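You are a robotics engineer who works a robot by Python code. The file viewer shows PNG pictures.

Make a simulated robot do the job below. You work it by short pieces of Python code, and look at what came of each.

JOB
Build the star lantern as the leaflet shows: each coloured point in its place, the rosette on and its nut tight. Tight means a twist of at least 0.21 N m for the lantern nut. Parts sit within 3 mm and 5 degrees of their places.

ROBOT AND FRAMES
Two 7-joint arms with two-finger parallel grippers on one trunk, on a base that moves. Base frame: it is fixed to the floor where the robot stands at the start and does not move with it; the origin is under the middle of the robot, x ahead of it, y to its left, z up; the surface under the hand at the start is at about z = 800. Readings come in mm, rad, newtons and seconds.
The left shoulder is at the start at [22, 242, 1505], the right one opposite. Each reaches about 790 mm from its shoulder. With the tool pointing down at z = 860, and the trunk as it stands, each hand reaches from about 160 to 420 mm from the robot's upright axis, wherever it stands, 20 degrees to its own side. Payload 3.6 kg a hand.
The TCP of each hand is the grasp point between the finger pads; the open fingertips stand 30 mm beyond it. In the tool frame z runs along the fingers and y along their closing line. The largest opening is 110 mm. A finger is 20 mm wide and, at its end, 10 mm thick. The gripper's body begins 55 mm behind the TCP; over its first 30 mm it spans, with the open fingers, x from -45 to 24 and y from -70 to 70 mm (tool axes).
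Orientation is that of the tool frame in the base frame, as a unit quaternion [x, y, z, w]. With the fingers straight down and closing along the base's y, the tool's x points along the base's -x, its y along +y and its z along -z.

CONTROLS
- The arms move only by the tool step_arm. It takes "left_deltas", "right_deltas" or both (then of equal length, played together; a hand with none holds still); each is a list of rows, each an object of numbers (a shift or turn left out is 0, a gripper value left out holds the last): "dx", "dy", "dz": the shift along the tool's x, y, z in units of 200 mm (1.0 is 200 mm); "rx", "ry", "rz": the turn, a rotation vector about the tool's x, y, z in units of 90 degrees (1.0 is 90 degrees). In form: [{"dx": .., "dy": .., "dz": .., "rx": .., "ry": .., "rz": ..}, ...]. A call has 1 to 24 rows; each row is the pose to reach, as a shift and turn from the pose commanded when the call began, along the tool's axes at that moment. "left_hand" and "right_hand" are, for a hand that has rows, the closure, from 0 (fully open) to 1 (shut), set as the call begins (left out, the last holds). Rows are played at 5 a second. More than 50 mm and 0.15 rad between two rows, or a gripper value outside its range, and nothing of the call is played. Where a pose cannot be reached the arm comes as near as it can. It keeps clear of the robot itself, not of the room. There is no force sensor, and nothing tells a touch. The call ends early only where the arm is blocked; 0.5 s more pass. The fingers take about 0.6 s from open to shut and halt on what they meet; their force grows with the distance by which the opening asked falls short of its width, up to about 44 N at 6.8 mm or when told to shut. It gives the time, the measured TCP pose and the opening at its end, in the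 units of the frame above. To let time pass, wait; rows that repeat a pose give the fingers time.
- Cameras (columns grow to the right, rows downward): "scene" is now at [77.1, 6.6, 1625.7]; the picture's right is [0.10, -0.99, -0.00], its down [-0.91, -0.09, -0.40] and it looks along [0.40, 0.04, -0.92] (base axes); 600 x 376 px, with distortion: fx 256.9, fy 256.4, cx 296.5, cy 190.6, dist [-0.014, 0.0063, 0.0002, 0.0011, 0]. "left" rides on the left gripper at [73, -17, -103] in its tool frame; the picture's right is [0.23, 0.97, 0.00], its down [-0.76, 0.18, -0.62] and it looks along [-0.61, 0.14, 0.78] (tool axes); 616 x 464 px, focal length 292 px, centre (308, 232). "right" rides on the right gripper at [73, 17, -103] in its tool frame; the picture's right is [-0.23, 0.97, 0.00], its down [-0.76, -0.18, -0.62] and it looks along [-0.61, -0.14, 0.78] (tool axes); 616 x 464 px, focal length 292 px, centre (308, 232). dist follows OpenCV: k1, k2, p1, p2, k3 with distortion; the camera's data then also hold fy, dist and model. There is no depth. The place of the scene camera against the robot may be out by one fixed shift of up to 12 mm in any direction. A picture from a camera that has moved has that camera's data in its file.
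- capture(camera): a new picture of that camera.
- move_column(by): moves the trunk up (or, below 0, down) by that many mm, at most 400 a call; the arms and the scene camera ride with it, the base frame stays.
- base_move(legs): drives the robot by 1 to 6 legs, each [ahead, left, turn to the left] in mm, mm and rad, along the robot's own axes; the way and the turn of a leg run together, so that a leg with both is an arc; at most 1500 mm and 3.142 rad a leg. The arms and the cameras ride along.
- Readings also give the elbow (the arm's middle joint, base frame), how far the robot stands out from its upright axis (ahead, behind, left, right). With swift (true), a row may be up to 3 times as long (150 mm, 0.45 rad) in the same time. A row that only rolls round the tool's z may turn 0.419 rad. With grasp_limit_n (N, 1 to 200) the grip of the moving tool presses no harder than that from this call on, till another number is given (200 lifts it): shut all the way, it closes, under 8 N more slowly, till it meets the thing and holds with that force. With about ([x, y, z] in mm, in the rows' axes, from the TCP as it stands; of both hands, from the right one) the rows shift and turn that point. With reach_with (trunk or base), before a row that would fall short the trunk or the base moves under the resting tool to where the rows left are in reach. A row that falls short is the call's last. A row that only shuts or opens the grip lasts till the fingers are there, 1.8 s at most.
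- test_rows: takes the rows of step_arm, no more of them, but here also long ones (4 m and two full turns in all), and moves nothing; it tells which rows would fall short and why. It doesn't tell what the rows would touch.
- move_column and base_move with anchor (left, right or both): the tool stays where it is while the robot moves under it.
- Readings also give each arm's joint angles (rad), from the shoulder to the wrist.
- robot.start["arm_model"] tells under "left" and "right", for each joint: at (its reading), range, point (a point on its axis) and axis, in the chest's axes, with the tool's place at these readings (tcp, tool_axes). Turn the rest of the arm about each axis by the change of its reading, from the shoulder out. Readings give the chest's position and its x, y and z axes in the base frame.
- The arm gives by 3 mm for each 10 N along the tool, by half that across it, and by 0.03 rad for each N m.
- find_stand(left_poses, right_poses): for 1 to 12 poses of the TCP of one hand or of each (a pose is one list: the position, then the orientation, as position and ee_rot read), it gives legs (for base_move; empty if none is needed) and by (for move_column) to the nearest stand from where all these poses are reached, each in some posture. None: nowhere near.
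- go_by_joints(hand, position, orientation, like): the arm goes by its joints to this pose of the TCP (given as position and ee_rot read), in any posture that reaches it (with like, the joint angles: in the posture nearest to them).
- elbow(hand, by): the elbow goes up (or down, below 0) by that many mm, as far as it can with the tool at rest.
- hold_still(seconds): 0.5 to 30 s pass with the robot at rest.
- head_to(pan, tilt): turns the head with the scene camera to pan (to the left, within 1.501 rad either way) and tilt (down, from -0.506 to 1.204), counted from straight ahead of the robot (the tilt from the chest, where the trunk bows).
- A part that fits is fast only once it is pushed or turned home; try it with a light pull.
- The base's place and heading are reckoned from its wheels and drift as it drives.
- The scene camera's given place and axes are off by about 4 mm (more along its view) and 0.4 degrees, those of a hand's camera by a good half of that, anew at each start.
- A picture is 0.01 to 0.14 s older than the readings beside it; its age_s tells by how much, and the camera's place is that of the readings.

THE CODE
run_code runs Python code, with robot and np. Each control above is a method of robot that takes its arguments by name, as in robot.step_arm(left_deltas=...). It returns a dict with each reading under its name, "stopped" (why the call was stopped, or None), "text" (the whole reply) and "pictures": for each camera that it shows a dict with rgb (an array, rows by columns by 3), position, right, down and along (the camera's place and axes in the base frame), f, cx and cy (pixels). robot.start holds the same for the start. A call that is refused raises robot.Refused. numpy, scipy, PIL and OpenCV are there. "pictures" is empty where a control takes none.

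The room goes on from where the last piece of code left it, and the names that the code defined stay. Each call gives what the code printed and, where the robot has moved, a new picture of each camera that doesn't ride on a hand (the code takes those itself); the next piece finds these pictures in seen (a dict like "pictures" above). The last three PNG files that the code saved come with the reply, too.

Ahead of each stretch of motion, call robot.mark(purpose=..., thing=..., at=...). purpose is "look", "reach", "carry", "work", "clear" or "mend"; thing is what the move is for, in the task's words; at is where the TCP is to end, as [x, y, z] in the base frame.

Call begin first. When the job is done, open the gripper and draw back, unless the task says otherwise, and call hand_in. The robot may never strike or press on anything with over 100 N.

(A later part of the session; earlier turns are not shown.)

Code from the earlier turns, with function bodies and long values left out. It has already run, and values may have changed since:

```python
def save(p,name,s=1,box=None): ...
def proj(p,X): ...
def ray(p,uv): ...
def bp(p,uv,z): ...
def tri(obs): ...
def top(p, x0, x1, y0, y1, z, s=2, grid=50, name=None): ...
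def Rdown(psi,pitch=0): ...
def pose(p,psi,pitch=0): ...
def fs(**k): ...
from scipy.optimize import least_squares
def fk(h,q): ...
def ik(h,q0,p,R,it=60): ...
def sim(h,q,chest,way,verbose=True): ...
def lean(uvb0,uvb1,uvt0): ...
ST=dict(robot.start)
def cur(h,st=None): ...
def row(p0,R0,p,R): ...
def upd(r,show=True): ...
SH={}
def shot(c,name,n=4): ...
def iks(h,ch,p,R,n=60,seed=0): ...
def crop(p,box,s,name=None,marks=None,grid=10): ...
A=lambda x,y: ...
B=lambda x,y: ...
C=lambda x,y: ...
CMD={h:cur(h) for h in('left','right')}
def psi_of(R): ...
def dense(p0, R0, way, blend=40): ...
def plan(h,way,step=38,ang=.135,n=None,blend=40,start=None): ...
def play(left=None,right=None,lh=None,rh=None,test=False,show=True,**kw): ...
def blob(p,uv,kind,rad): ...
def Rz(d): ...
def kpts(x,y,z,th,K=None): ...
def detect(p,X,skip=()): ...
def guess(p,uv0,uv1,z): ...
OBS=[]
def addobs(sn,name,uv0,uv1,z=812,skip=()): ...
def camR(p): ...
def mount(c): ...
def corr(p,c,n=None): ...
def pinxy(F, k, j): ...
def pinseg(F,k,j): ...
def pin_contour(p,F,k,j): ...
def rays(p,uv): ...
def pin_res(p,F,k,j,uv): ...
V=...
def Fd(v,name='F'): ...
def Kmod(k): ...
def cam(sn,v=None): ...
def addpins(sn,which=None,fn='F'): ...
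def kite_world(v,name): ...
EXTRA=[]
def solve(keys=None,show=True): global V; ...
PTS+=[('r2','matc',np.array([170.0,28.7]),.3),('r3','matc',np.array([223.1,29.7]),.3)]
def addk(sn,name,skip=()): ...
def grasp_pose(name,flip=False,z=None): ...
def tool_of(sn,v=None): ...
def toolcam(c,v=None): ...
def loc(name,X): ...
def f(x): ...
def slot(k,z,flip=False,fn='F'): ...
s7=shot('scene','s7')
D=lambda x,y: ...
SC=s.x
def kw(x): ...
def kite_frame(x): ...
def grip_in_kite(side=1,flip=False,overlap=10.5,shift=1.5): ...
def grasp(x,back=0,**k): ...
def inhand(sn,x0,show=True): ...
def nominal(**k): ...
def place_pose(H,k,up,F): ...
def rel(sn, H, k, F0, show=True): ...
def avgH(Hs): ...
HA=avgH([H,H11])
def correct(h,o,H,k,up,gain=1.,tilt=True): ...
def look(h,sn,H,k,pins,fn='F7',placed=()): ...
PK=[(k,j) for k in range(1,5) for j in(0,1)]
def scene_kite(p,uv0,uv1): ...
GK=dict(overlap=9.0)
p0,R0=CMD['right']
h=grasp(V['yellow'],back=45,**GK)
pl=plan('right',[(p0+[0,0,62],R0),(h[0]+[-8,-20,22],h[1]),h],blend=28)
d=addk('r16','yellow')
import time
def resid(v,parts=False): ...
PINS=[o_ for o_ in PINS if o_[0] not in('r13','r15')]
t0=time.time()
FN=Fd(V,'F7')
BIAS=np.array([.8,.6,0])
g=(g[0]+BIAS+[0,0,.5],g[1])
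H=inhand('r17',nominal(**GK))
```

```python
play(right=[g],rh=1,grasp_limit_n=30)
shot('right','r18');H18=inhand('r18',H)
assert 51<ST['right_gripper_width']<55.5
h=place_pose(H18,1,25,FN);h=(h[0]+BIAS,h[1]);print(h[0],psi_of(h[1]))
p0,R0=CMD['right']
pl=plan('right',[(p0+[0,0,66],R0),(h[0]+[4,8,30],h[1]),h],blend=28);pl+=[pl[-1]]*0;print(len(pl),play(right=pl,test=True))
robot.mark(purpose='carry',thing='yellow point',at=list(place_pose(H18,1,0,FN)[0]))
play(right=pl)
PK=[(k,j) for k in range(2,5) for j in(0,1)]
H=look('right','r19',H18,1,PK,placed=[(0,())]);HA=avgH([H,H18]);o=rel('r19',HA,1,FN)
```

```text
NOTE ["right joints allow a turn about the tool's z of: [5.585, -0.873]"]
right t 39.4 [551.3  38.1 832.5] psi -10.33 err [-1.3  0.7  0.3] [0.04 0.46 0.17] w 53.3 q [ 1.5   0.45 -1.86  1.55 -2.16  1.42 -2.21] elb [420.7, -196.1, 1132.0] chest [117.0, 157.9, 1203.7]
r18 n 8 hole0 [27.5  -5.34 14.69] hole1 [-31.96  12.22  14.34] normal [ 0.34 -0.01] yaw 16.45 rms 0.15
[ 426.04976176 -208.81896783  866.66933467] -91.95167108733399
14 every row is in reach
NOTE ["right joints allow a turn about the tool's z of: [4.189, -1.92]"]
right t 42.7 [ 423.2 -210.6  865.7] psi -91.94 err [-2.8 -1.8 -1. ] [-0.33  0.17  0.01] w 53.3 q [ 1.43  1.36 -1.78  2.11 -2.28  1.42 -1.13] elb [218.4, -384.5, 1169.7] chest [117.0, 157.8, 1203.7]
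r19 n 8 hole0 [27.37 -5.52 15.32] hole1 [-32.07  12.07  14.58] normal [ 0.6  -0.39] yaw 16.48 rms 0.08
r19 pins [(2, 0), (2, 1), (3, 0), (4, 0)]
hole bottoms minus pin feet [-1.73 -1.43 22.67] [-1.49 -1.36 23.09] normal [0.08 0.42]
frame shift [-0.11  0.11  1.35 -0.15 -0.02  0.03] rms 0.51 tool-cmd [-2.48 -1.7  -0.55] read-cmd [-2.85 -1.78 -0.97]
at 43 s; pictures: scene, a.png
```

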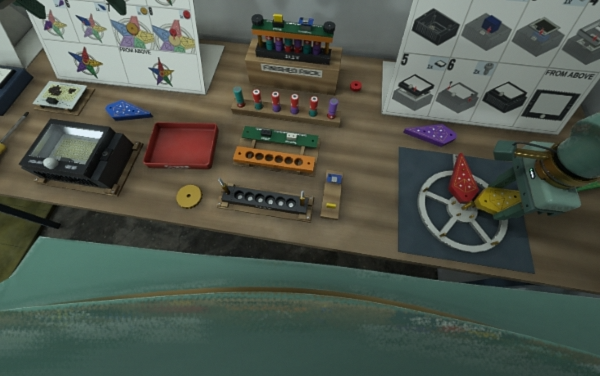

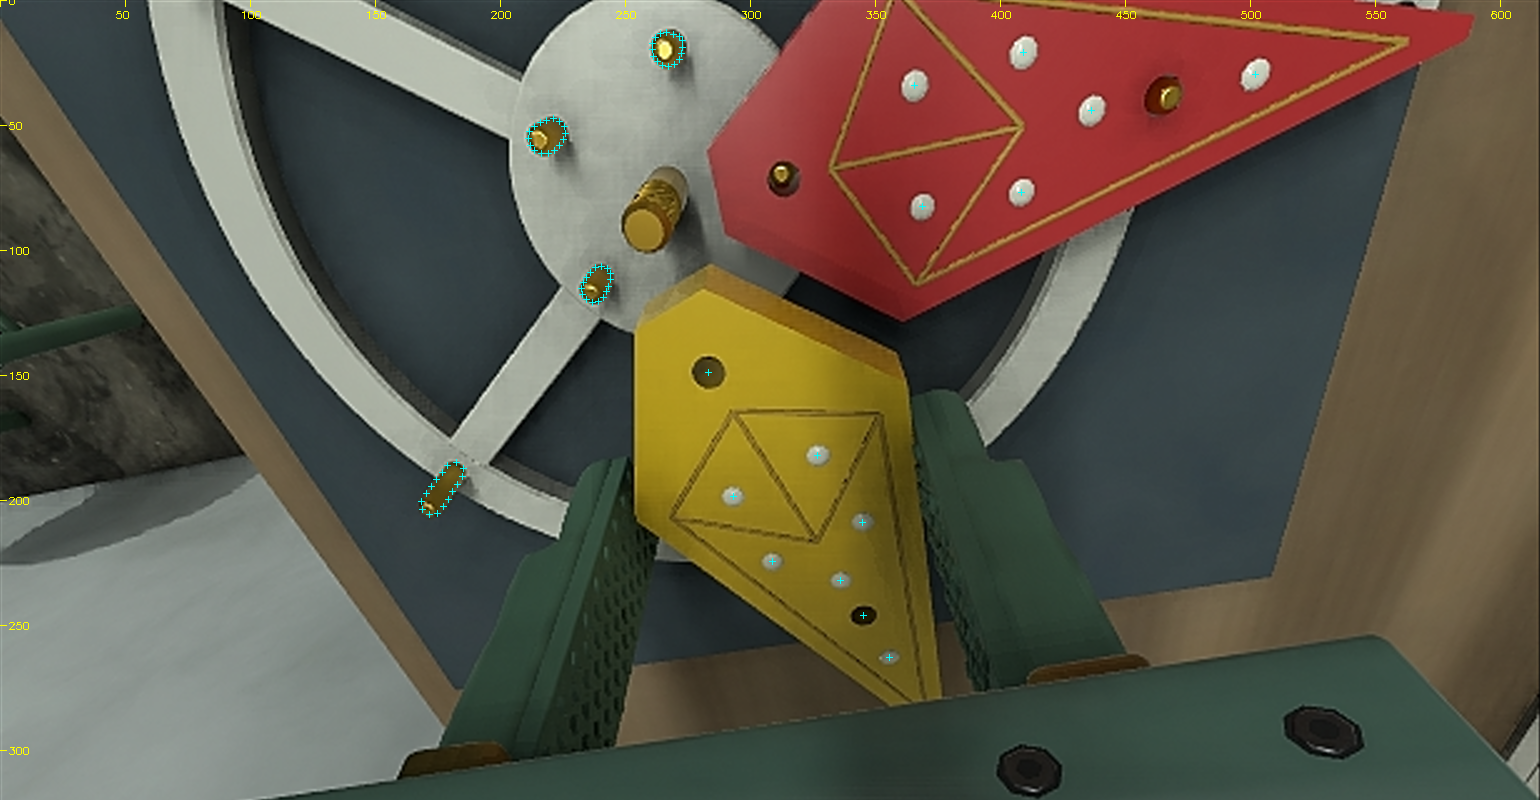

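```python
def seat(h,o,HA,k,PK,placed,names,thing,fn='F7'):
    F0=Fd(V,fn)
    play(**{h:[correct(h,o,HA,k,19.5,gain=.8)]})
    H=look(h,names+'a',HA,k,PK,fn=fn,placed=placed);o=rel(names+'a',HA,k,F0)
    if max(np.abs(o['e0'][:2]).max(),np.abs(o['e1'][:2]).max())>1.2: print('not aligned');return o,False
    play(**{h:plan(h,[correct(h,o,HA,k,6.5,gain=.8,tilt=False)],step=5)})
    H=look(h,names+'b',HA,k,PK,fn=fn,placed=placed);o=rel(names+'b',avgH([H,HA]),k,F0)
    tilt=np.degrees(np.linalg.norm(H[1][:,2]-HA[1][:,2]))
    if tilt>1.2 or o['e0'][2]>9.3 or o['e1'][2]>9.3: print('did not go in',tilt);return o,False
    p0,R0=CMD[h];dz=(o['e0'][2]+o['e1'][2])/2
    robot.mark(purpose='work',thing=thing,at=list(p0+[0,0,-dz]))
    play(**{h:plan(h,[(p0+[0,0,-dz-3],R0)],step=5)})
    H=look(h,names+'c',HA,k,PK,fn=fn,placed=placed);o=rel(names+'c',avgH([H,HA]),k,F0)
    return o,True
o,ok=seat('right',o,HA,1,PK,[(0,())],'r20','yellow point')
```

```text
move [ 1.26  0.96 -3.37] [ 0.42 -0.08 -0.23]
NOTE ["right joints allow a turn about the tool's z of: [4.189, -1.92]"]
right t 43.2 [ 425.4 -208.3  862.3] psi -91.95 err [-1.9 -0.4 -1. ] [-0.18  0.48  0.24] w 53.3 q [ 1.42  1.35 -1.78  2.1  -2.27  1.4  -1.13] elb [223.1, -381.6, 1167.4] chest [117.1, 157.7, 1203.7]
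r20a n 8 hole0 [27.33 -5.54 15.43] hole1 [-32.1   12.08  14.61] normal [ 0.66 -0.46] yaw 16.52 rms 0.08
r20a pins [(2, 0), (2, 1), (3, 0), (4, 0)]
hole bottoms minus pin feet [-0.33  0.51 19.97] [-0.05  0.59 19.85] normal [ 0.02 -0.11]
frame shift [ 1.05 -1.23  1.03 -0.18 -0.02  0.05] rms 0.43 tool-cmd [-1.22 -2.32 -0.46] read-cmd [-1.91 -0.44 -1.  ]
move [  0.16  -0.43 -13.41] [ 0.    0.   -0.27]
NOTE ["right joints allow a turn about the tool's z of: [4.189, -1.92]"]
right t 44.2 [ 425.4 -207.5  850.1] psi -92.43 err [-2.1  0.8  0.2] [-0.18  0.48  0.02] w 53.3 q [ 1.4   1.33 -1.79  2.07 -2.28  1.37 -1.11] elb [230.8, -380.1, 1163.8] chest [116.6, 157.8, 1203.8]
r20b n 8 hole0 [27.31 -5.55 15.5 ] hole1 [-32.12  12.07  14.61] normal [ 0.78 -0.25] yaw 16.51 rms 0.07
r20b pins [(2, 0), (2, 1), (3, 0), (4, 0)]
hole bottoms minus pin feet [0.38 0.26 7.69] [0.18 0.21 7.63] normal [0.33 0.03]
frame shift [ 0.47 -0.44  0.98 -0.1  -0.02  0.02] rms 0.4 tool-cmd [-1.19 -1.31  0.83] read-cmd [-2.07  0.79  0.2 ]
NOTE ["right joints allow a turn about the tool's z of: [4.189, -1.92]"]
right t 45.2 [ 426.7 -208.2  842.2] psi -92.43 err [-0.8  0.1  3. ] [-0.19  0.16  0.02] w 53.3 q [ 1.37  1.32 -1.79  2.05 -2.29  1.34 -1.09] elb [229.9, -379.2, 1160.1] chest [116.4, 158.3, 1203.9]
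r20c n 8 hole0 [27.31 -5.55 15.59] hole1 [-32.12  12.09  14.47] normal [ 0.93 -0.51] yaw 16.53 rms 0.23
r20c pins [(2, 0), (2, 1), (3, 0), (4, 0)]
hole bottoms minus pin feet [ 0.15  0.15 -0.74] [-0.3   0.04 -0.47] normal [-0.19  0.21]
frame shift [ 1.24 -0.68 -0.63  0.06 -0.03  0.02] rms 0.4 tool-cmd [-0.87 -1.57  1.58] read-cmd [-0.77  0.09  2.96]
at 45 s; pictures: scene, a.png
```

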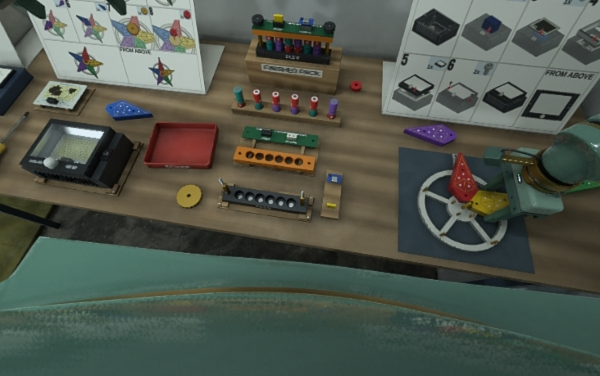

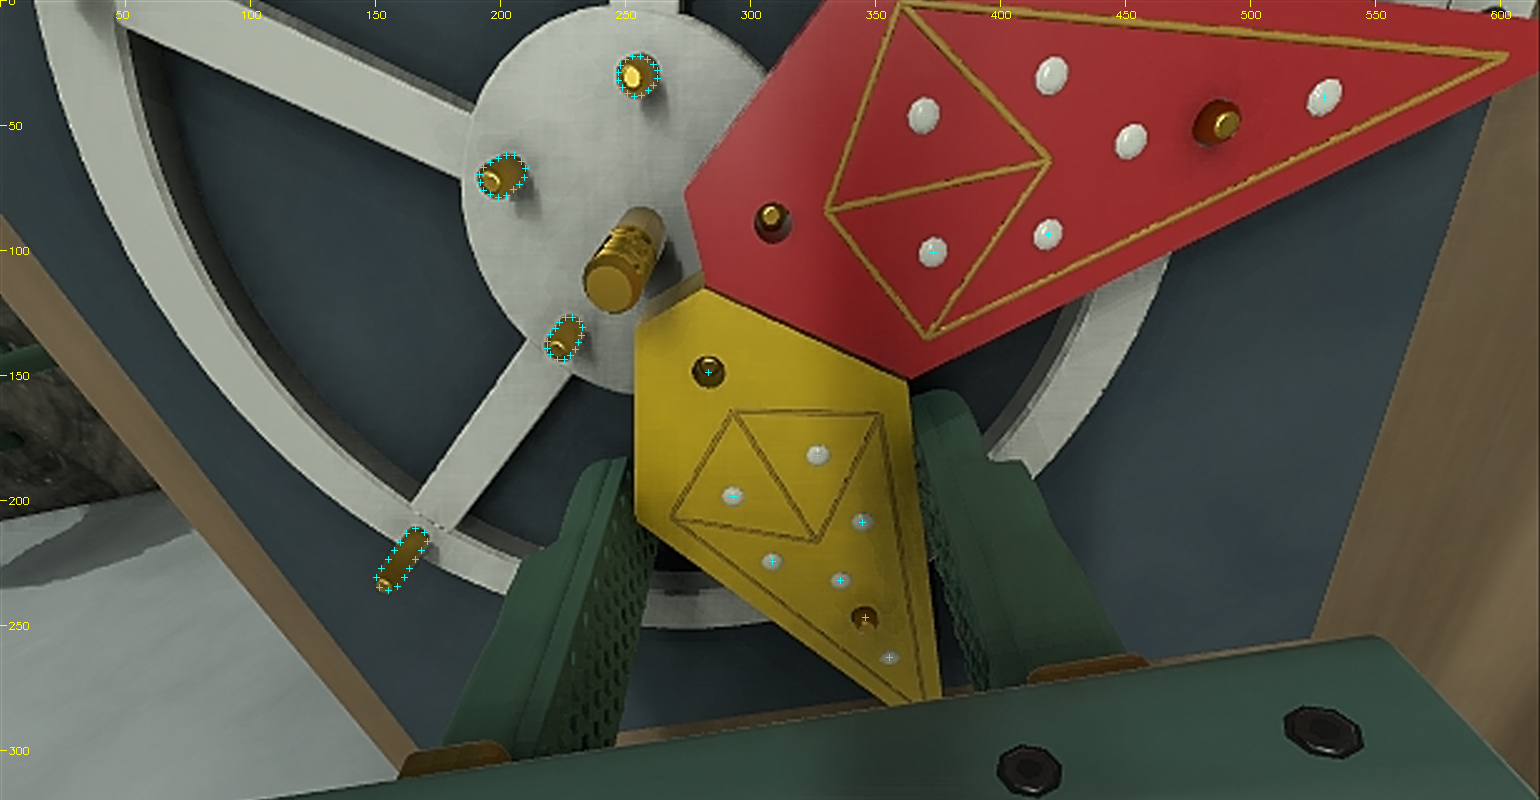

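```python
def release_to(h,thing,nxt,hover,via,target):
    p0,R0=CMD[h];k={'right':'rh','left':'lh'}[h]
    robot.mark(purpose='clear',thing=thing,at=list(p0+[0,0,55]))
    play(**{h:[(p0+[0,0,2.5],R0)],k:0.38},show=False)
    robot.mark(purpose='reach',thing=nxt,at=list(target))
    pl=plan(h,[(p0+[0,0,62],R0)]+via+[hover],blend=28);t=play(**{h:pl},test=True);print(len(pl),t);assert 'every row' in t
    play(**{h:pl,k:0.36})
BIAS=np.array([1.3,.8,0])
h=grasp(V['green'],back=42,**GK);h=(h[0]+BIAS,h[1]);print(h[0],psi_of(h[1]))
release_to('right','yellow point','green point',h,[(h[0]+[-6,16,24],h[1])],grasp(V['green'],**GK)[0])
shot('right','r21');d=addk('r21','green');crop(SH['r21'],(0,0,616,320),2.5,'a.png',list(d.values()),grid=50)
H=inhand('r21',(nominal(**GK)[0]+[0,0,42],nominal(**GK)[1]))
```

```text
[ 499.18236244 -390.59829618  873.69340511] -107.50904041645245
NOTE ["right joints allow a turn about the tool's z of: [4.189, -1.92]"]
8 every row is in reach
NOTE ["right joints allow a turn about the tool's z of: [4.538, -1.396]"]
right t 48.1 [ 496.6 -391.7  876.1] psi -107.57 err [-2.6 -1.1  2.4] [ 0.3   0.36 -0.06] w 70.3 q [ 1.51  1.34 -1.77  1.41 -1.95  1.4  -1.6 ] elb [230.7, -381.7, 1174.1] chest [118.1, 157.9, 1202.3]
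r21 green [0, 1, 2, 3, 4, 5, 6, 7]
r21 n 8 hole0 [29.15 -4.21 58.47] hole1 [-30.19  13.76  58.21] normal [ 0.18 -0.24] yaw 16.86 rms 0.04
at 48 s; pictures: scene, a.png
```

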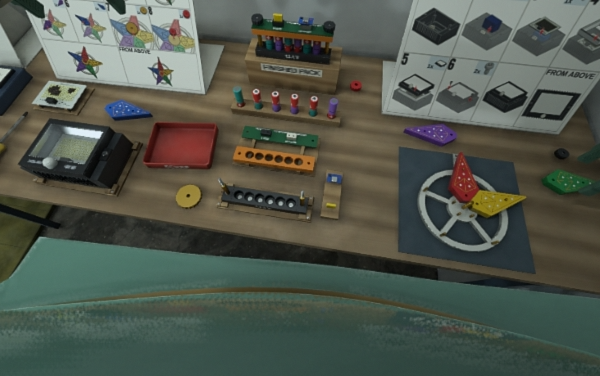

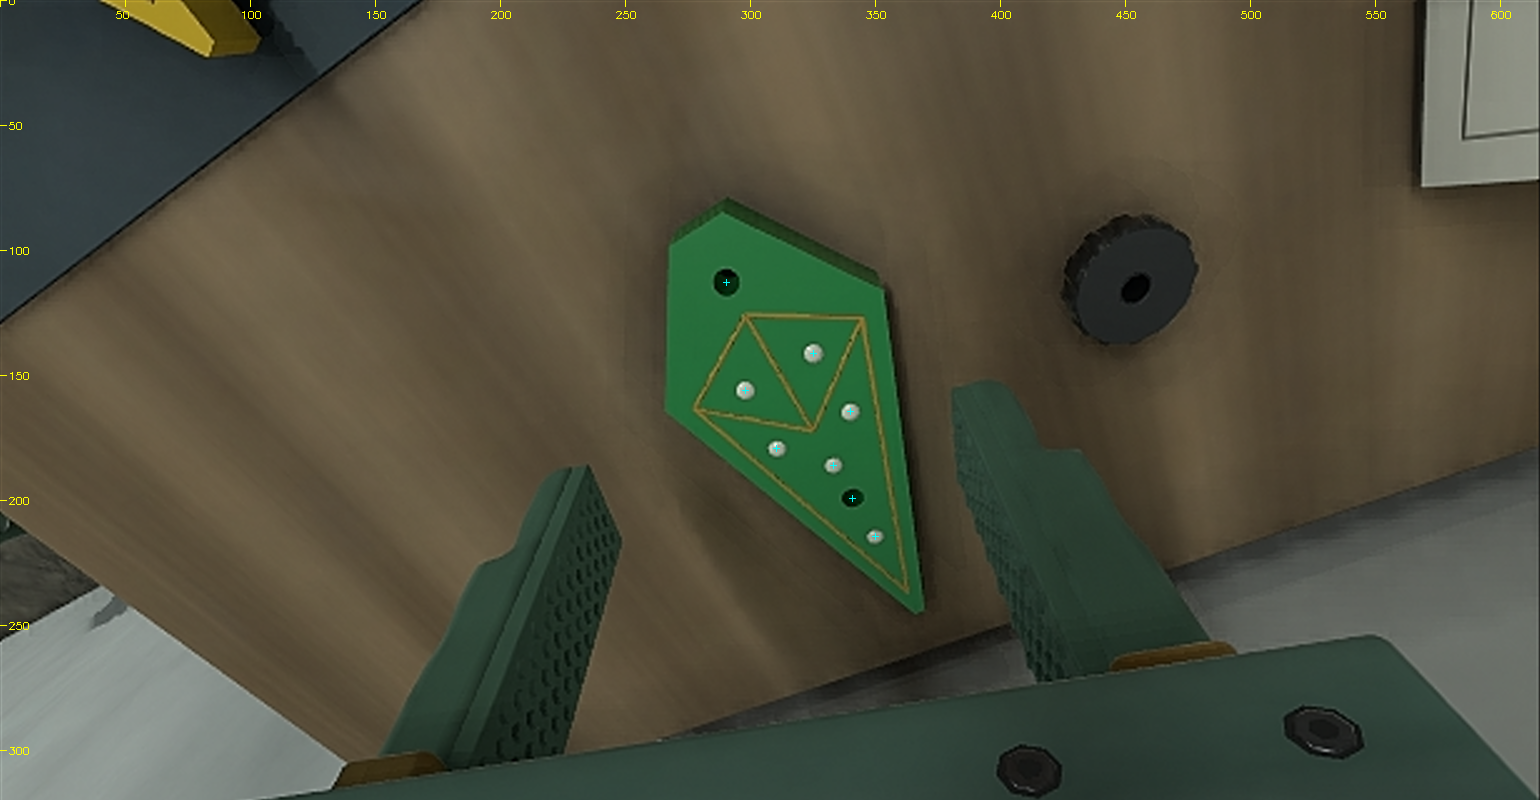

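```python
g=grasp(V['green'],**GK);g=(g[0]+BIAS+[.4,.3,.3],g[1])
play(right=plan('right',[g],step=15),rh=0.38)
shot('right','r22');H=inhand('r22',nominal(**GK));assert np.abs(H[0]-nominal(**GK)[0]).max()<2.5
play(right=[g],rh=1,grasp_limit_n=30)
shot('right','r23');H0=inhand('r23',H)
assert 51<ST['right_gripper_width']<55.5
h=place_pose(H0,2,26,FN);h=(h[0]+[2,1.2,0],h[1]);print(h[0],psi_of(h[1]))
p0,R0=CMD['right']
pl=plan('right',[(p0+[0,0,66],R0),(h[0]+[4,-8,30],h[1]),h],blend=28);t=play(right=pl,test=True);print(len(pl),t);assert 'every row' in t
robot.mark(purpose='carry',thing='green point',at=list(place_pose(H0,2,0,FN)[0]))
play(right=pl)
PK=[(k,j) for k in range(3,5) for j in(0,1)];PL=[(0,()),(1,())]
H=look('right','r24',H0,2,PK,placed=PL);HA=avgH([H,H0]);o=rel('r24',HA,2,FN)
```

```text
NOTE ["right joints allow a turn about the tool's z of: [4.538, -1.396]"]
right t 49.3 [ 498.  -390.1  832.2] psi -107.50 err [-1.6  0.2  0.2] [0.05 0.32 0.01] w 68.3 q [ 1.4   1.28 -1.77  1.33 -1.89  1.27 -1.57] elb [242.0, -376.1, 1157.0] chest [118.1, 157.8, 1202.3]
r22 n 8 hole0 [27.73 -5.67 14.57] hole1 [-31.58  12.41  14.34] normal [ 0.17 -0.18] yaw 16.95 rms 0.04
NOTE ["right joints allow a turn about the tool's z of: [4.538, -1.396]"]
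right t 50.5 [ 498.  -390.2  831.8] psi -107.50 err [-1.6  0.1 -0.2] [0.05 0.32 0.01] w 53.2 q [ 1.4   1.28 -1.77  1.33 -1.89  1.26 -1.57] elb [240.1, -376.0, 1160.7] chest [118.1, 157.8, 1202.3]
r23 n 8 hole0 [27.39 -5.68 14.2 ] hole1 [-31.92  12.38  14.01] normal [ 0.1  -0.26] yaw 16.93 rms 0.05
[ 373.85627457 -183.85972277  867.26625392] -164.4350284320253
11 every row is in reach
NOTE ["right joints allow a turn about the tool's z of: [2.793, -3.316]"]
right t 53.2 [ 372.9 -181.9  867.7] psi -164.49 err [-1.   2.   0.4] [-0.18  0.16 -0.05] w 53.2 q [ 1.34  1.41 -1.76  2.31 -2.41  1.44  0.29] elb [200.6, -387.8, 1170.7] chest [114.8, 158.7, 1205.2]
r24 n 8 hole0 [27.5  -5.62 13.91] hole1 [-31.83  12.41  13.86] normal [-0.07 -0.37] yaw 16.90 rms 0.06
r24 pins [(3, 0), (3, 1), (4, 0)]
hole bottoms minus pin feet [-0.69  0.87 26.64] [-0.74  0.96 26.85] normal [0.09 0.21]
frame shift [ 1.92 -0.83 -0.88  0.06  0.02  0.02] rms 0.41 tool-cmd [-0.74 -1.06 -0.26] read-cmd [-0.96  1.96  0.43]
at 53 s; pictures: scene, a.png
```

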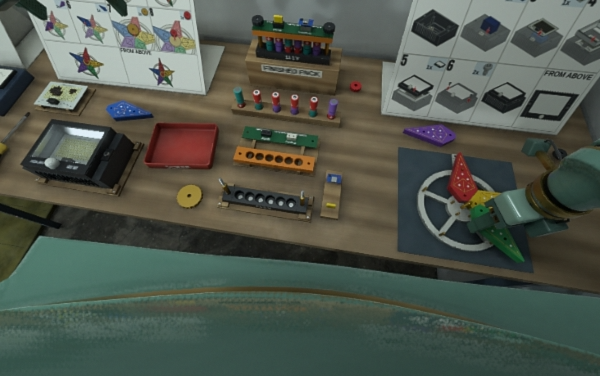

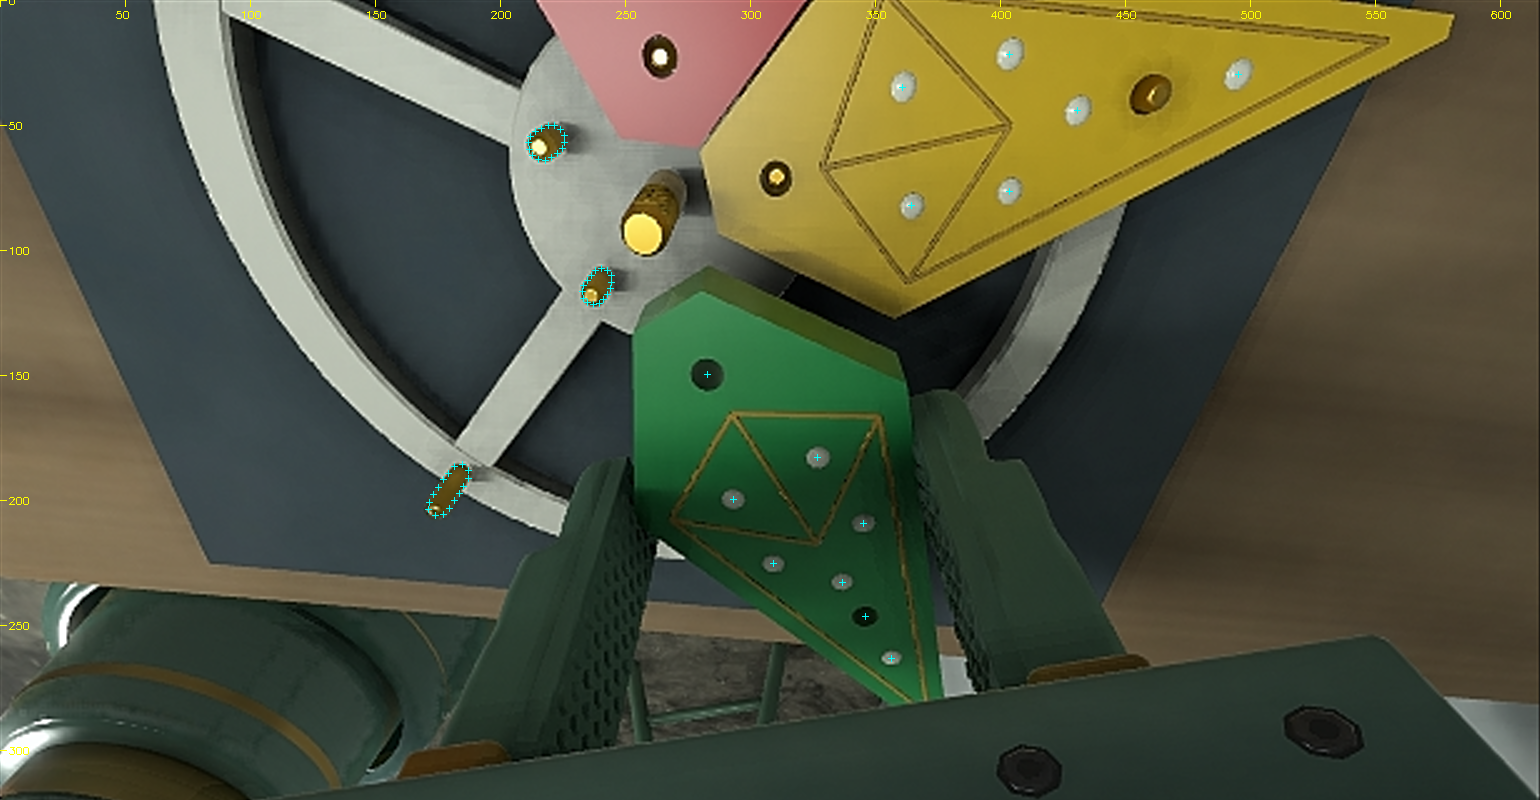

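```python
o,ok=seat('right',o,HA,2,PK,PL,'r25','green point')
print('leg foot',bp(cam('r3'),(50,57),0),bp(cam('r4'),(29,53),0),bp(cam('r19'),(55,124),0),bp(cam('r19'),(10,168),0))
print(tri([(cam('r3'),(50,57)),(cam('r4'),(29,53))]))
save(SH['r24'],'b.png',4,(0,200,400,350))
```

```text
move [ 0.53 -0.82 -7.23] [ 0.21 -0.09  0.09]
NOTE ["right joints allow a turn about the tool's z of: [2.793, -3.316]"]
right t 53.9 [ 373.  -184.9  860.5] psi -164.37 err [-1.4 -0.2  0.5] [ 0.29  0.35 -0.03] w 53.2 q [ 1.32  1.41 -1.77  2.29 -2.41  1.4   0.29] elb [201.8, -387.9, 1168.0] chest [116.4, 157.4, 1205.9]
r25a n 8 hole0 [27.56 -5.6  13.74] hole1 [-31.77  12.39  13.78] normal [-0.19 -0.5 ] yaw 16.87 rms 0.08
r25a pins [(3, 0), (3, 1), (4, 0)]
hole bottoms minus pin feet [-0.32 -0.69 18.95] [-0.34 -0.64 18.94] normal [ 0.21 -0.36]
frame shift [ 1.59  1.2   0.31  0.04 -0.01 -0.  ] rms 0.42 tool-cmd [-1.18 -0.05  0.4 ] read-cmd [-1.39 -0.22  0.46]
move [  0.27   0.53 -12.45] [0.   0.   0.05]
NOTE ["right joints allow a turn about the tool's z of: [2.618, -3.316]"]
right t 55.2 [ 372.5 -184.9  847.9] psi -164.37 err [-2.2 -0.8  0.3] [ 0.3   0.23 -0.07] w 53.2 q [ 1.29  1.4  -1.78  2.26 -2.42  1.36  0.31] elb [206.4, -384.8, 1166.8] chest [116.4, 157.5, 1205.9]
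r25b n 8 hole0 [27.49 -5.61 13.96] hole1 [-31.84  12.4   13.81] normal [ 0.   -0.44] yaw 16.89 rms 0.06
r25b pins [(3, 0), (3, 1), (4, 0)]
hole bottoms minus pin feet [-0.05 -0.32  6.56] [-0.09 -0.25  6.45] normal [ 0.09 -0.32]
frame shift [ 0.67  0.15  0.47  0.08 -0.   -0.  ] rms 0.45 tool-cmd [-2.16 -1.28  0.51] read-cmd [-2.15 -0.76  0.31]
NOTE ["right joints allow a turn about the tool's z of: [2.618, -3.491]"]
right t 56.0 [ 371.8 -184.9  841.5] psi -164.60 err [-2.9 -0.8  3.4] [-0.25  0.04 -0.3 ] w 53.2 q [ 1.27  1.38 -1.78  2.25 -2.44  1.35  0.32] elb [208.7, -384.6, 1160.2] chest [114.1, 158.5, 1206.2]
r25c n 8 hole0 [27.48 -5.61 13.91] hole1 [-31.83  12.42  13.81] normal [-0.08 -0.57] yaw 16.91 rms 0.11
r25c pins [(3, 0), (3, 1), (4, 0)]
hole bottoms minus pin feet [-0.09 -0.15  0.46] [-0.11 -0.1   0.39] normal [-0.13  0.08]
frame shift [ 1.12  0.51  1.79 -0.02  0.02  0.01] rms 0.6 tool-cmd [-1.89 -0.5   5.23] read-cmd [-2.85 -0.76  3.41]
leg foot [-456.29797586 -242.0269314     0.        ] [-458.30751621 -239.46980934    0.        ] [-455.11416911 -233.97753216    0.        ] [-739.2800823  -323.95055879   -0.        ]
(array([-411.0195143 , -243.35893877,   56.84802212]), [array([-0.1, -0.3]), array([0.1, 0.4])])
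at 56 s; pictures: scene, a.png, b.png
```

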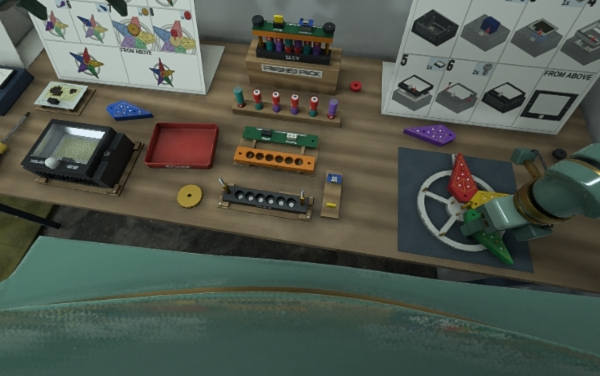

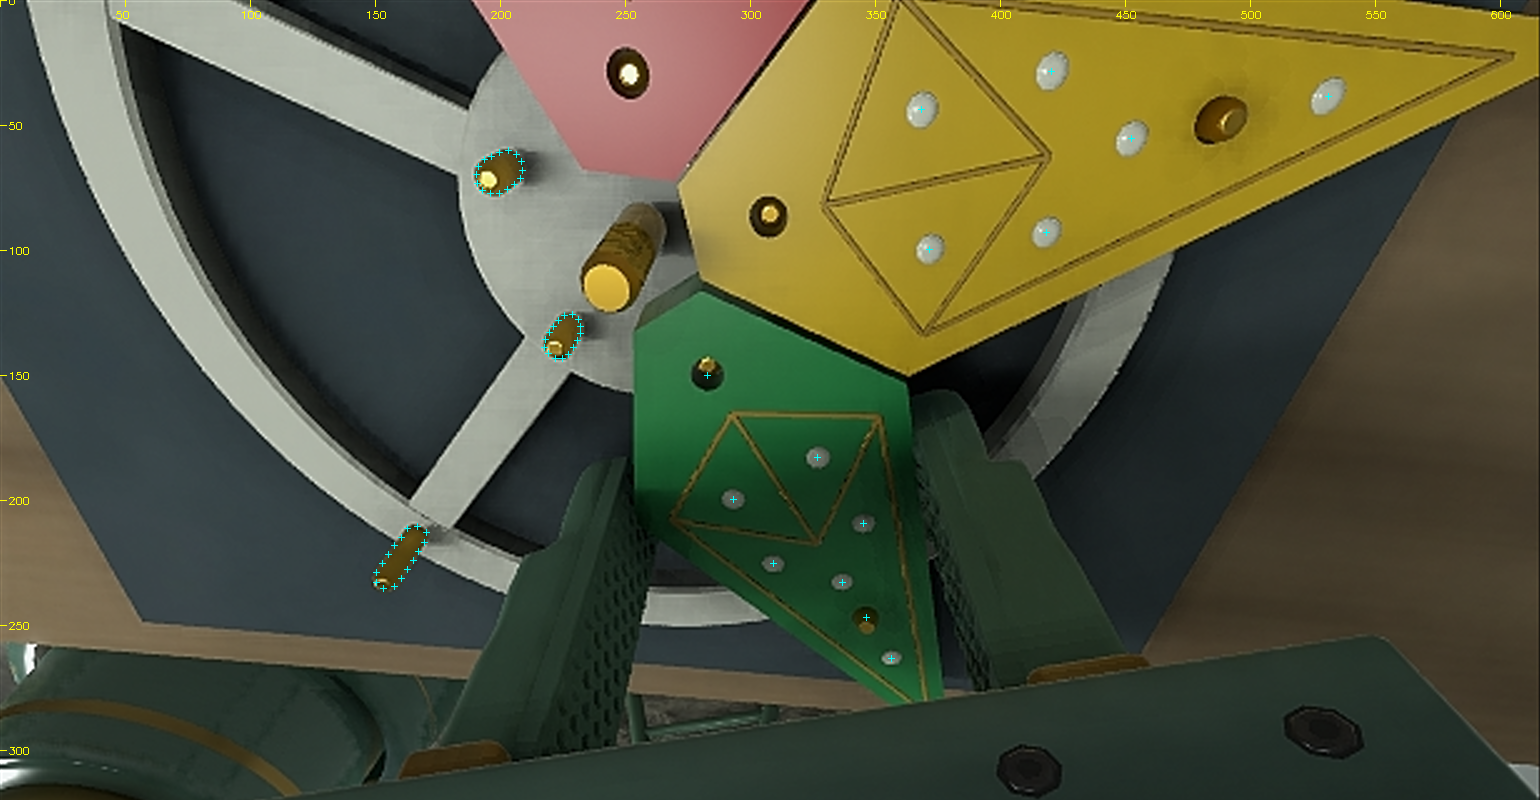

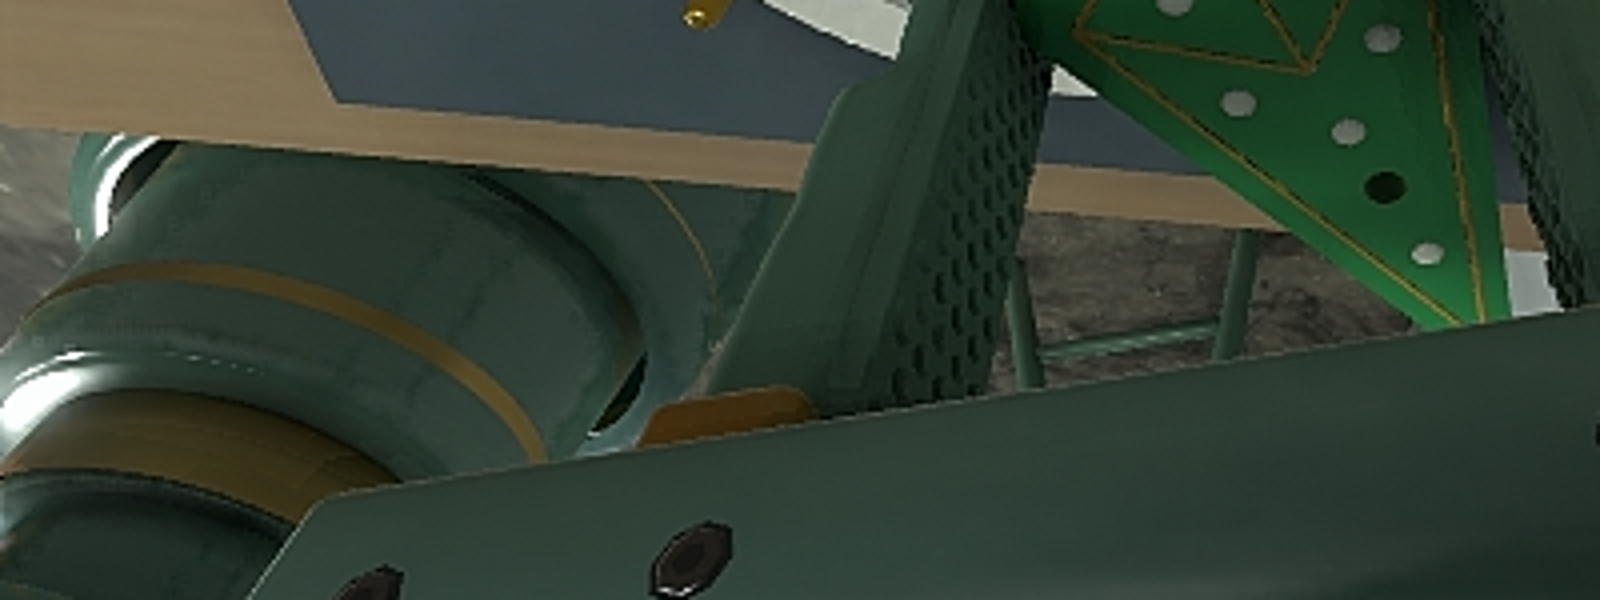

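```python
GKF=dict(overlap=9.0,flip=True)
h=grasp(V['purple'],back=44,**GKF);h=(h[0]+BIAS,h[1]);print(h[0],psi_of(h[1]))
release_to('right','green point','purple point',h,[(h[0]+[-18,-4,24],h[1])],grasp(V['purple'],**GKF)[0])
shot('right','r26');d=addk('r26','purple');crop(SH['r26'],(0,0,616,320),2.5,'a.png',list(d.values()),grid=50)
H=inhand('r26',(nominal(**GKF)[0]+[0,0,44],nominal(**GKF)[1]));print(nominal(**GKF)[0])
```

```text
[ 605.38221827 -132.57964631  875.69340511] -110.37698020349636
NOTE ["right joints allow a turn about the tool's z of: [2.618, -3.491]"]
11 every row is in reach
NOTE ["right joints allow a turn about the tool's z of: [4.363, -2.094]"]
right t 59.3 [ 602.9 -129.4  874.4] psi -110.20 err [-2.5  3.2 -1.3] [0.15 0.38 0.17] w 70.3 q [ 1.53  0.76 -1.74  1.43 -2.09  1.5  -0.98] elb [375.0, -281.2, 1155.6] chest [115.7, 158.7, 1204.6]
r26 purple [0, 1, 2, 3, 4, 5, 6, 7]
r26 n 8 hole0 [-28.48   6.96  56.73] hole1 [ 30.9  -10.85  56.95] normal [ 0.08 -0.47] yaw -163.31 rms 0.09
[-25.960983     4.97168159  14.1       ]
at 59 s; pictures: scene, a.png
```

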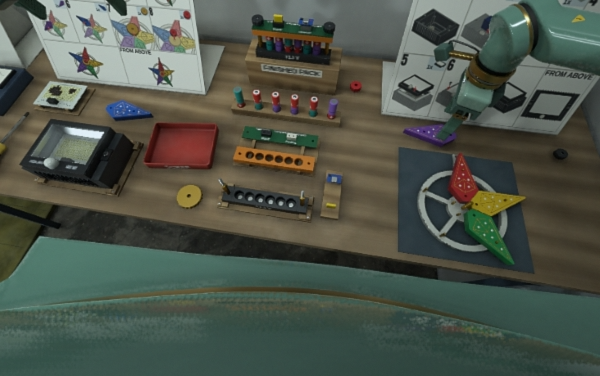

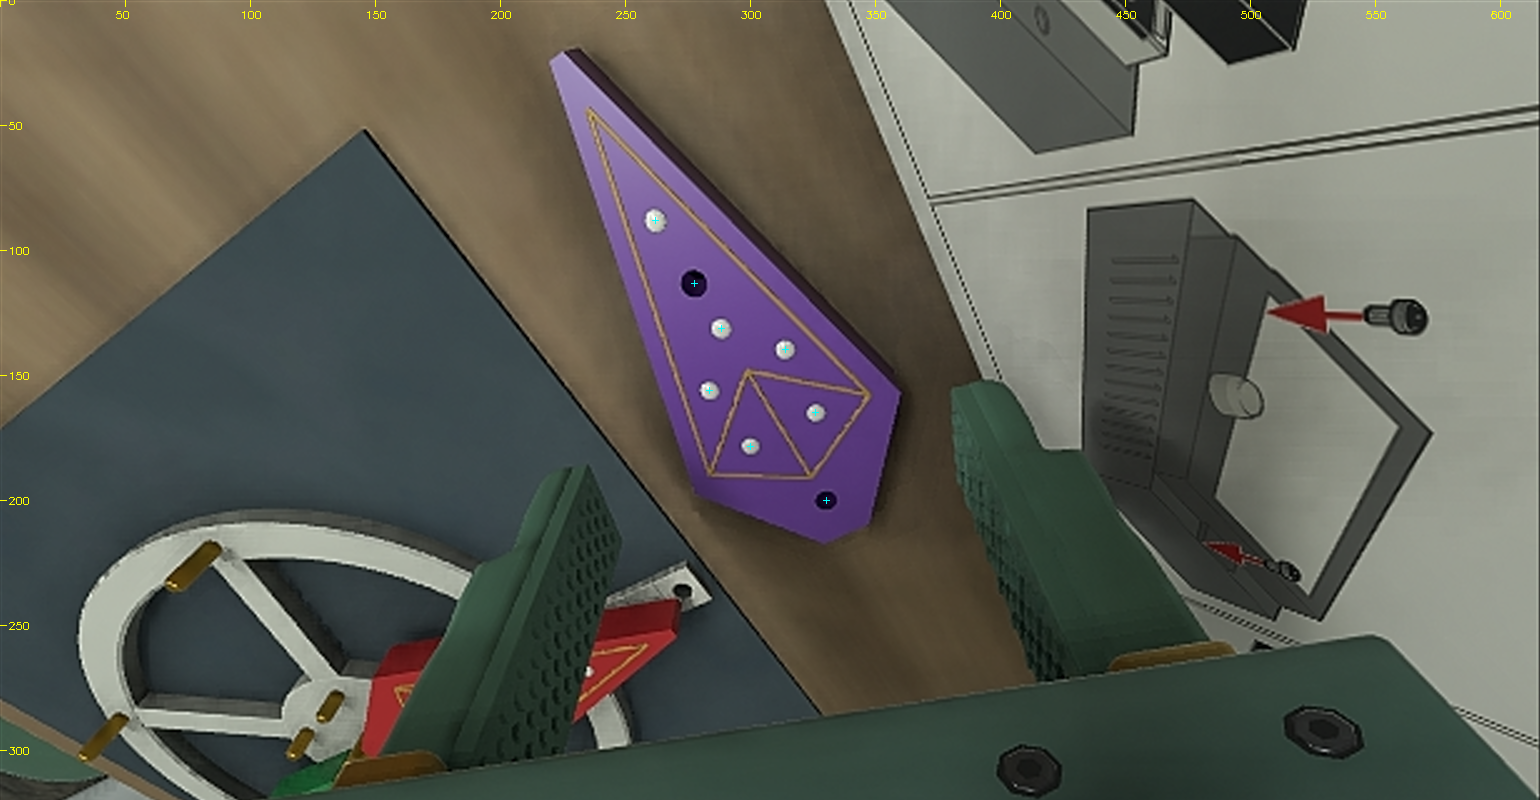

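```python
g=grasp(V['purple'],**GKF);g=(g[0]+BIAS+[.6,0,.7],g[1])
play(right=plan('right',[g],step=15),rh=0.41)
shot('right','r27');H=inhand('r27',nominal(**GKF));assert np.abs(H[0]-nominal(**GKF)[0]).max()<2.8
play(right=[g],rh=1,grasp_limit_n=30)
shot('right','r28');H0=inhand('r28',H)
assert 51<ST['right_gripper_width']<55.5
h=place_pose(H0,3,26,FN);h=(h[0]+[2,.8,0],h[1]);print(h[0],psi_of(h[1]))
p0,R0=CMD['right']
pl=plan('right',[(p0+[0,0,68],R0),(h[0]+[8,0,32],h[1]),h],blend=28);t=play(right=pl,test=True);print(len(pl),t);assert 'every row' in t
robot.mark(purpose='carry',thing='purple point',at=list(place_pose(H0,3,0,FN)[0]))
play(right=pl)
PK=[(4,0),(4,1)];PL=[(2,())]
H=look('right','r29',H0,3,PK,placed=PL);HA=avgH([H,H0]);o=rel('r29',HA,3,FN)
```

```text
NOTE ["right joints allow a turn about the tool's z of: [4.363, -2.094]"]
right t 60.4 [ 603.2 -133.9  832.9] psi -110.20 err [-2.8 -1.3  0.5] [0.15 0.38 0.17] w 65.4 q [ 1.44  0.73 -1.74  1.35 -2.09  1.42 -0.97] elb [376.1, -273.1, 1132.3] chest [115.7, 158.7, 1204.6]
r27 n 8 hole0 [-25.49   5.73  14.61] hole1 [ 33.88 -12.14  14.81] normal [ 0.05 -0.46] yaw -163.24 rms 0.09
NOTE ["right joints allow a turn about the tool's z of: [4.363, -2.094]"]
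right t 61.2 [ 603.1 -133.7  833.3] psi -110.20 err [-2.9 -1.1  0.9] [0.12 0.22 0.17] w 53.5 q [ 1.44  0.73 -1.74  1.35 -2.09  1.42 -0.97] elb [376.1, -273.1, 1132.3] chest [115.7, 158.8, 1204.6]
r28 n 8 hole0 [-25.75   5.02  14.89] hole1 [ 33.66 -12.7   15.28] normal [ 0.35 -0.08] yaw -163.39 rms 0.09
[ 381.8555717  -126.98329124  868.19308859] -56.11124254405236
11 every row is in reach
NOTE ["right joints allow a turn about the tool's z of: [4.538, -1.745]"]
right t 63.8 [ 380.8 -126.3  870.1] psi -56.10 err [-1.1  0.7  1.9] [0.33 0.08 0.01] w 53.5 q [ 1.54  1.22 -1.97  2.34 -2.42  1.45 -1.37] elb [259.7, -369.1, 1168.4] chest [115.7, 158.6, 1204.6]
r29 n 8 hole0 [-25.77   5.08  14.92] hole1 [ 33.66 -12.58  15.24] normal [0.32 0.05] yaw -163.45 rms 0.08
r29 pins [(4, 0), (4, 1)]
hole bottoms minus pin feet [ 0.46  0.72 27.49] [ 0.5   0.76 27.74] normal [ 0.22 -0.1 ]
frame shift [ 0.19 -0.83 -0.03  0.05 -0.    0.01] rms 0.6 tool-cmd [-1.3  -1.    1.56] read-cmd [-1.06  0.68  1.91]
at 64 s; pictures: scene, a.png
```

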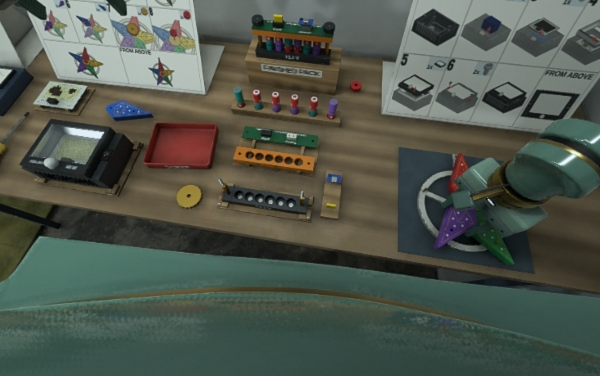

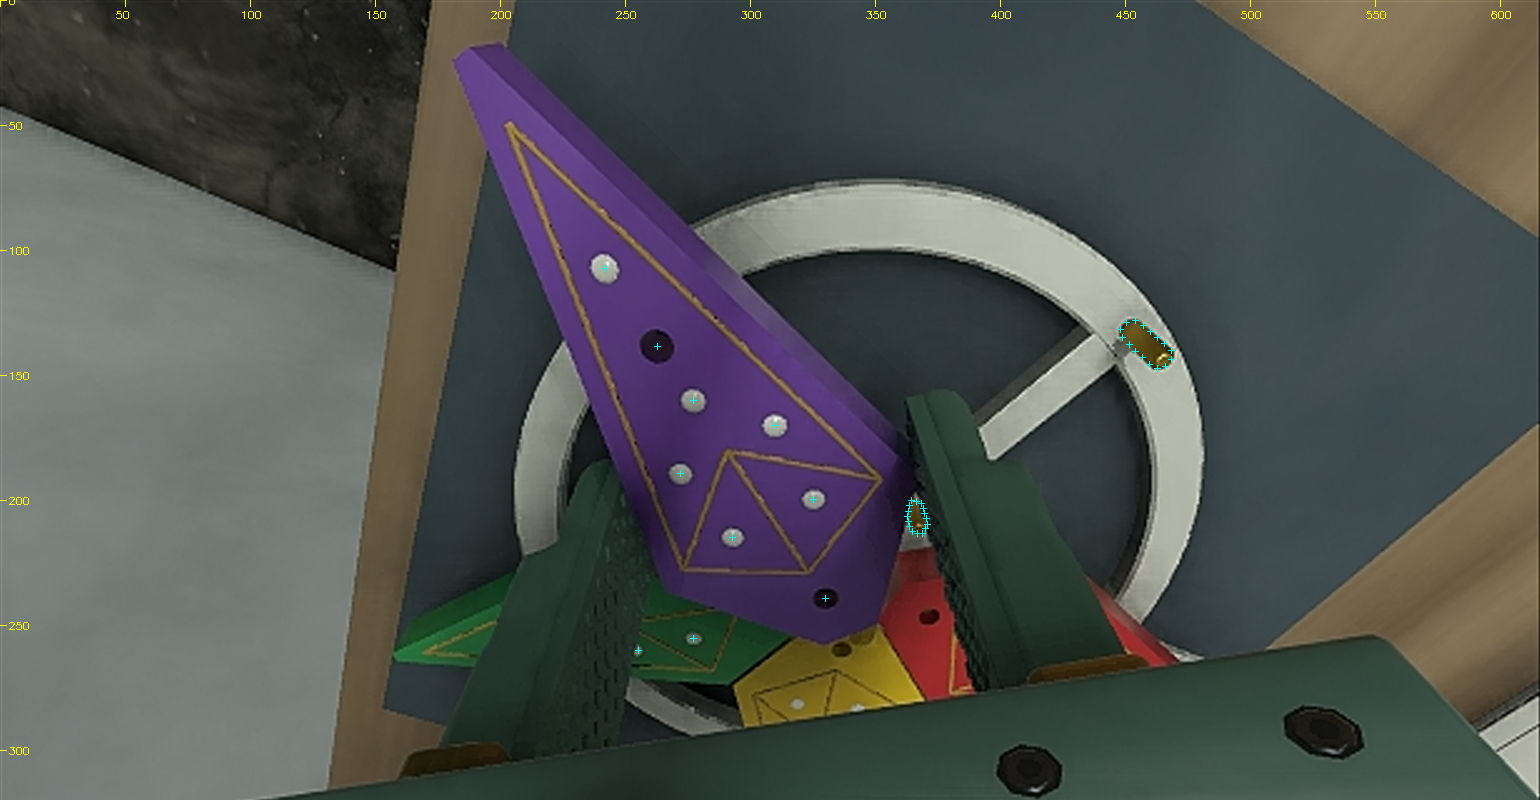

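```python
from scipy.ndimage import map_coordinates
RIM=[78.,90.]
def rim_edges(p,F):
    out=[];rgb=p['rgb'].astype(float);g=rgb.mean(2)
    for j,sg in((0,-1),(1,1)):
        for a in np.radians(np.arange(0,360,3.)):
            rel_=(np.degrees(a)-F['th'])%72
            if min(rel_,72-rel_)<7: continue
            n=np.array([np.cos(a),np.sin(a),0]);X=np.array([F['x'],F['y'],F['z']])+n*RIM[j]
            if sg*n@(p['position']-X)>-3: continue
            if (X-p['position'])@p['along']<30: continue
            u=proj(p,X);tn=proj(p,X+np.array([-n[1],n[0],0]))-u;m=np.array([tn[1],-tn[0]]);m/=np.linalg.norm(m)
            if m@(proj(p,X+sg*n)-u)<0:m=-m
            if not(8<u[0]<608 and 8<u[1]<300): continue
            s=np.arange(-6,6.01,.25);Q=u+s[:,None]*m;pr=map_coordinates(g,[Q[:,1],Q[:,0]],order=1)
            ci=rgb[int(round(Q[2,1])),int(round(Q[2,0]))];co=rgb[int(round(Q[-3,1])),int(round(Q[-3,0]))]
            if ci.mean()<70 or np.ptp(ci)>.2*ci.mean() or co.mean()>.62*ci.mean() or co[2]<co[1]-3 or co[0]>co[1]: continue
            mid=(pr[:5].mean()+pr[-5:].mean())/2;k=np.where((pr[:-1]>=mid)&(pr[1:]<mid))[0]
            if len(k)!=1: continue
            k=k[0];out.append((j,u+m*(s[k]+.25*(pr[k]-mid)/(pr[k]-pr[k+1]))))
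    return out
def rim_res(c,F,E,R=None):
    R=RIM if R is None else R
    if not E: return np.zeros(0)
    D=rays(c,np.array([e[1] for e in E]));X=c['position']+D*((F['z']-c['position'][2])/D[:,2])[:,None]
    return np.hypot(X[:,0]-F['x'],X[:,1]-F['y'])-np.array([R[e[0]] for e in E])
for sn in('r7','r8','r12','r14','r19','r24','r25b'):
    o_=rel(sn,None,0,FN,show=False);c=corr(SH[sn],V['right']);E=rim_edges(c,o_['F']);r=rim_res(c,o_['F'],E);J=np.array([e[0] for e in E])
    print(sn,[(int((J==j).sum()),r[J==j].mean().round(2),r[J==j].std().round(2)) for j in(0,1) if (J==j).any()])
c=corr(SH['r29'],V['right']);E=rim_edges(c,o['F']);print(rim_res(c,o['F'],E).round(2));crop(c,(0,0,616,320),2.5,'a.png',[e[1] for e in E],grid=50);
```

```text
r7 [(46, np.float64(-0.78), np.float64(0.13))]
r8 [(13, np.float64(0.45), np.float64(0.2)), (21, np.float64(-0.95), np.float64(0.2))]
r12 [(33, np.float64(-0.82), np.float64(0.18))]
r14 [(38, np.float64(-0.81), np.float64(0.16))]
r19 [(34, np.float64(-1.13), np.float64(0.23))]
r24 [(33, np.float64(-0.76), np.float64(0.35))]
r25b [(35, np.float64(-0.7), np.float64(0.26))]
[ 0.22  0.32  0.54  0.69  0.23  1.07  0.46  0.85  0.63  0.95  0.59  0.55  0.66  0.65  0.99  1.1   0.45 -1.29 -1.03 -1.17 -0.89 -1.09 -0.85 -0.73 -0.86 -0.7  -0.66 -0.76 -0.83 -0.35 -0.67 -0.33 -0.25
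 -0.22 -0.17  0.17  0.31  0.17  0.17  0.05  0.03 -0.07 -0.15 -0.02 -0.14 -0.15 -0.21 -0.51 -0.97 -0.98 -1.09 -1.09]
at 64 s; pictures: a.png
```

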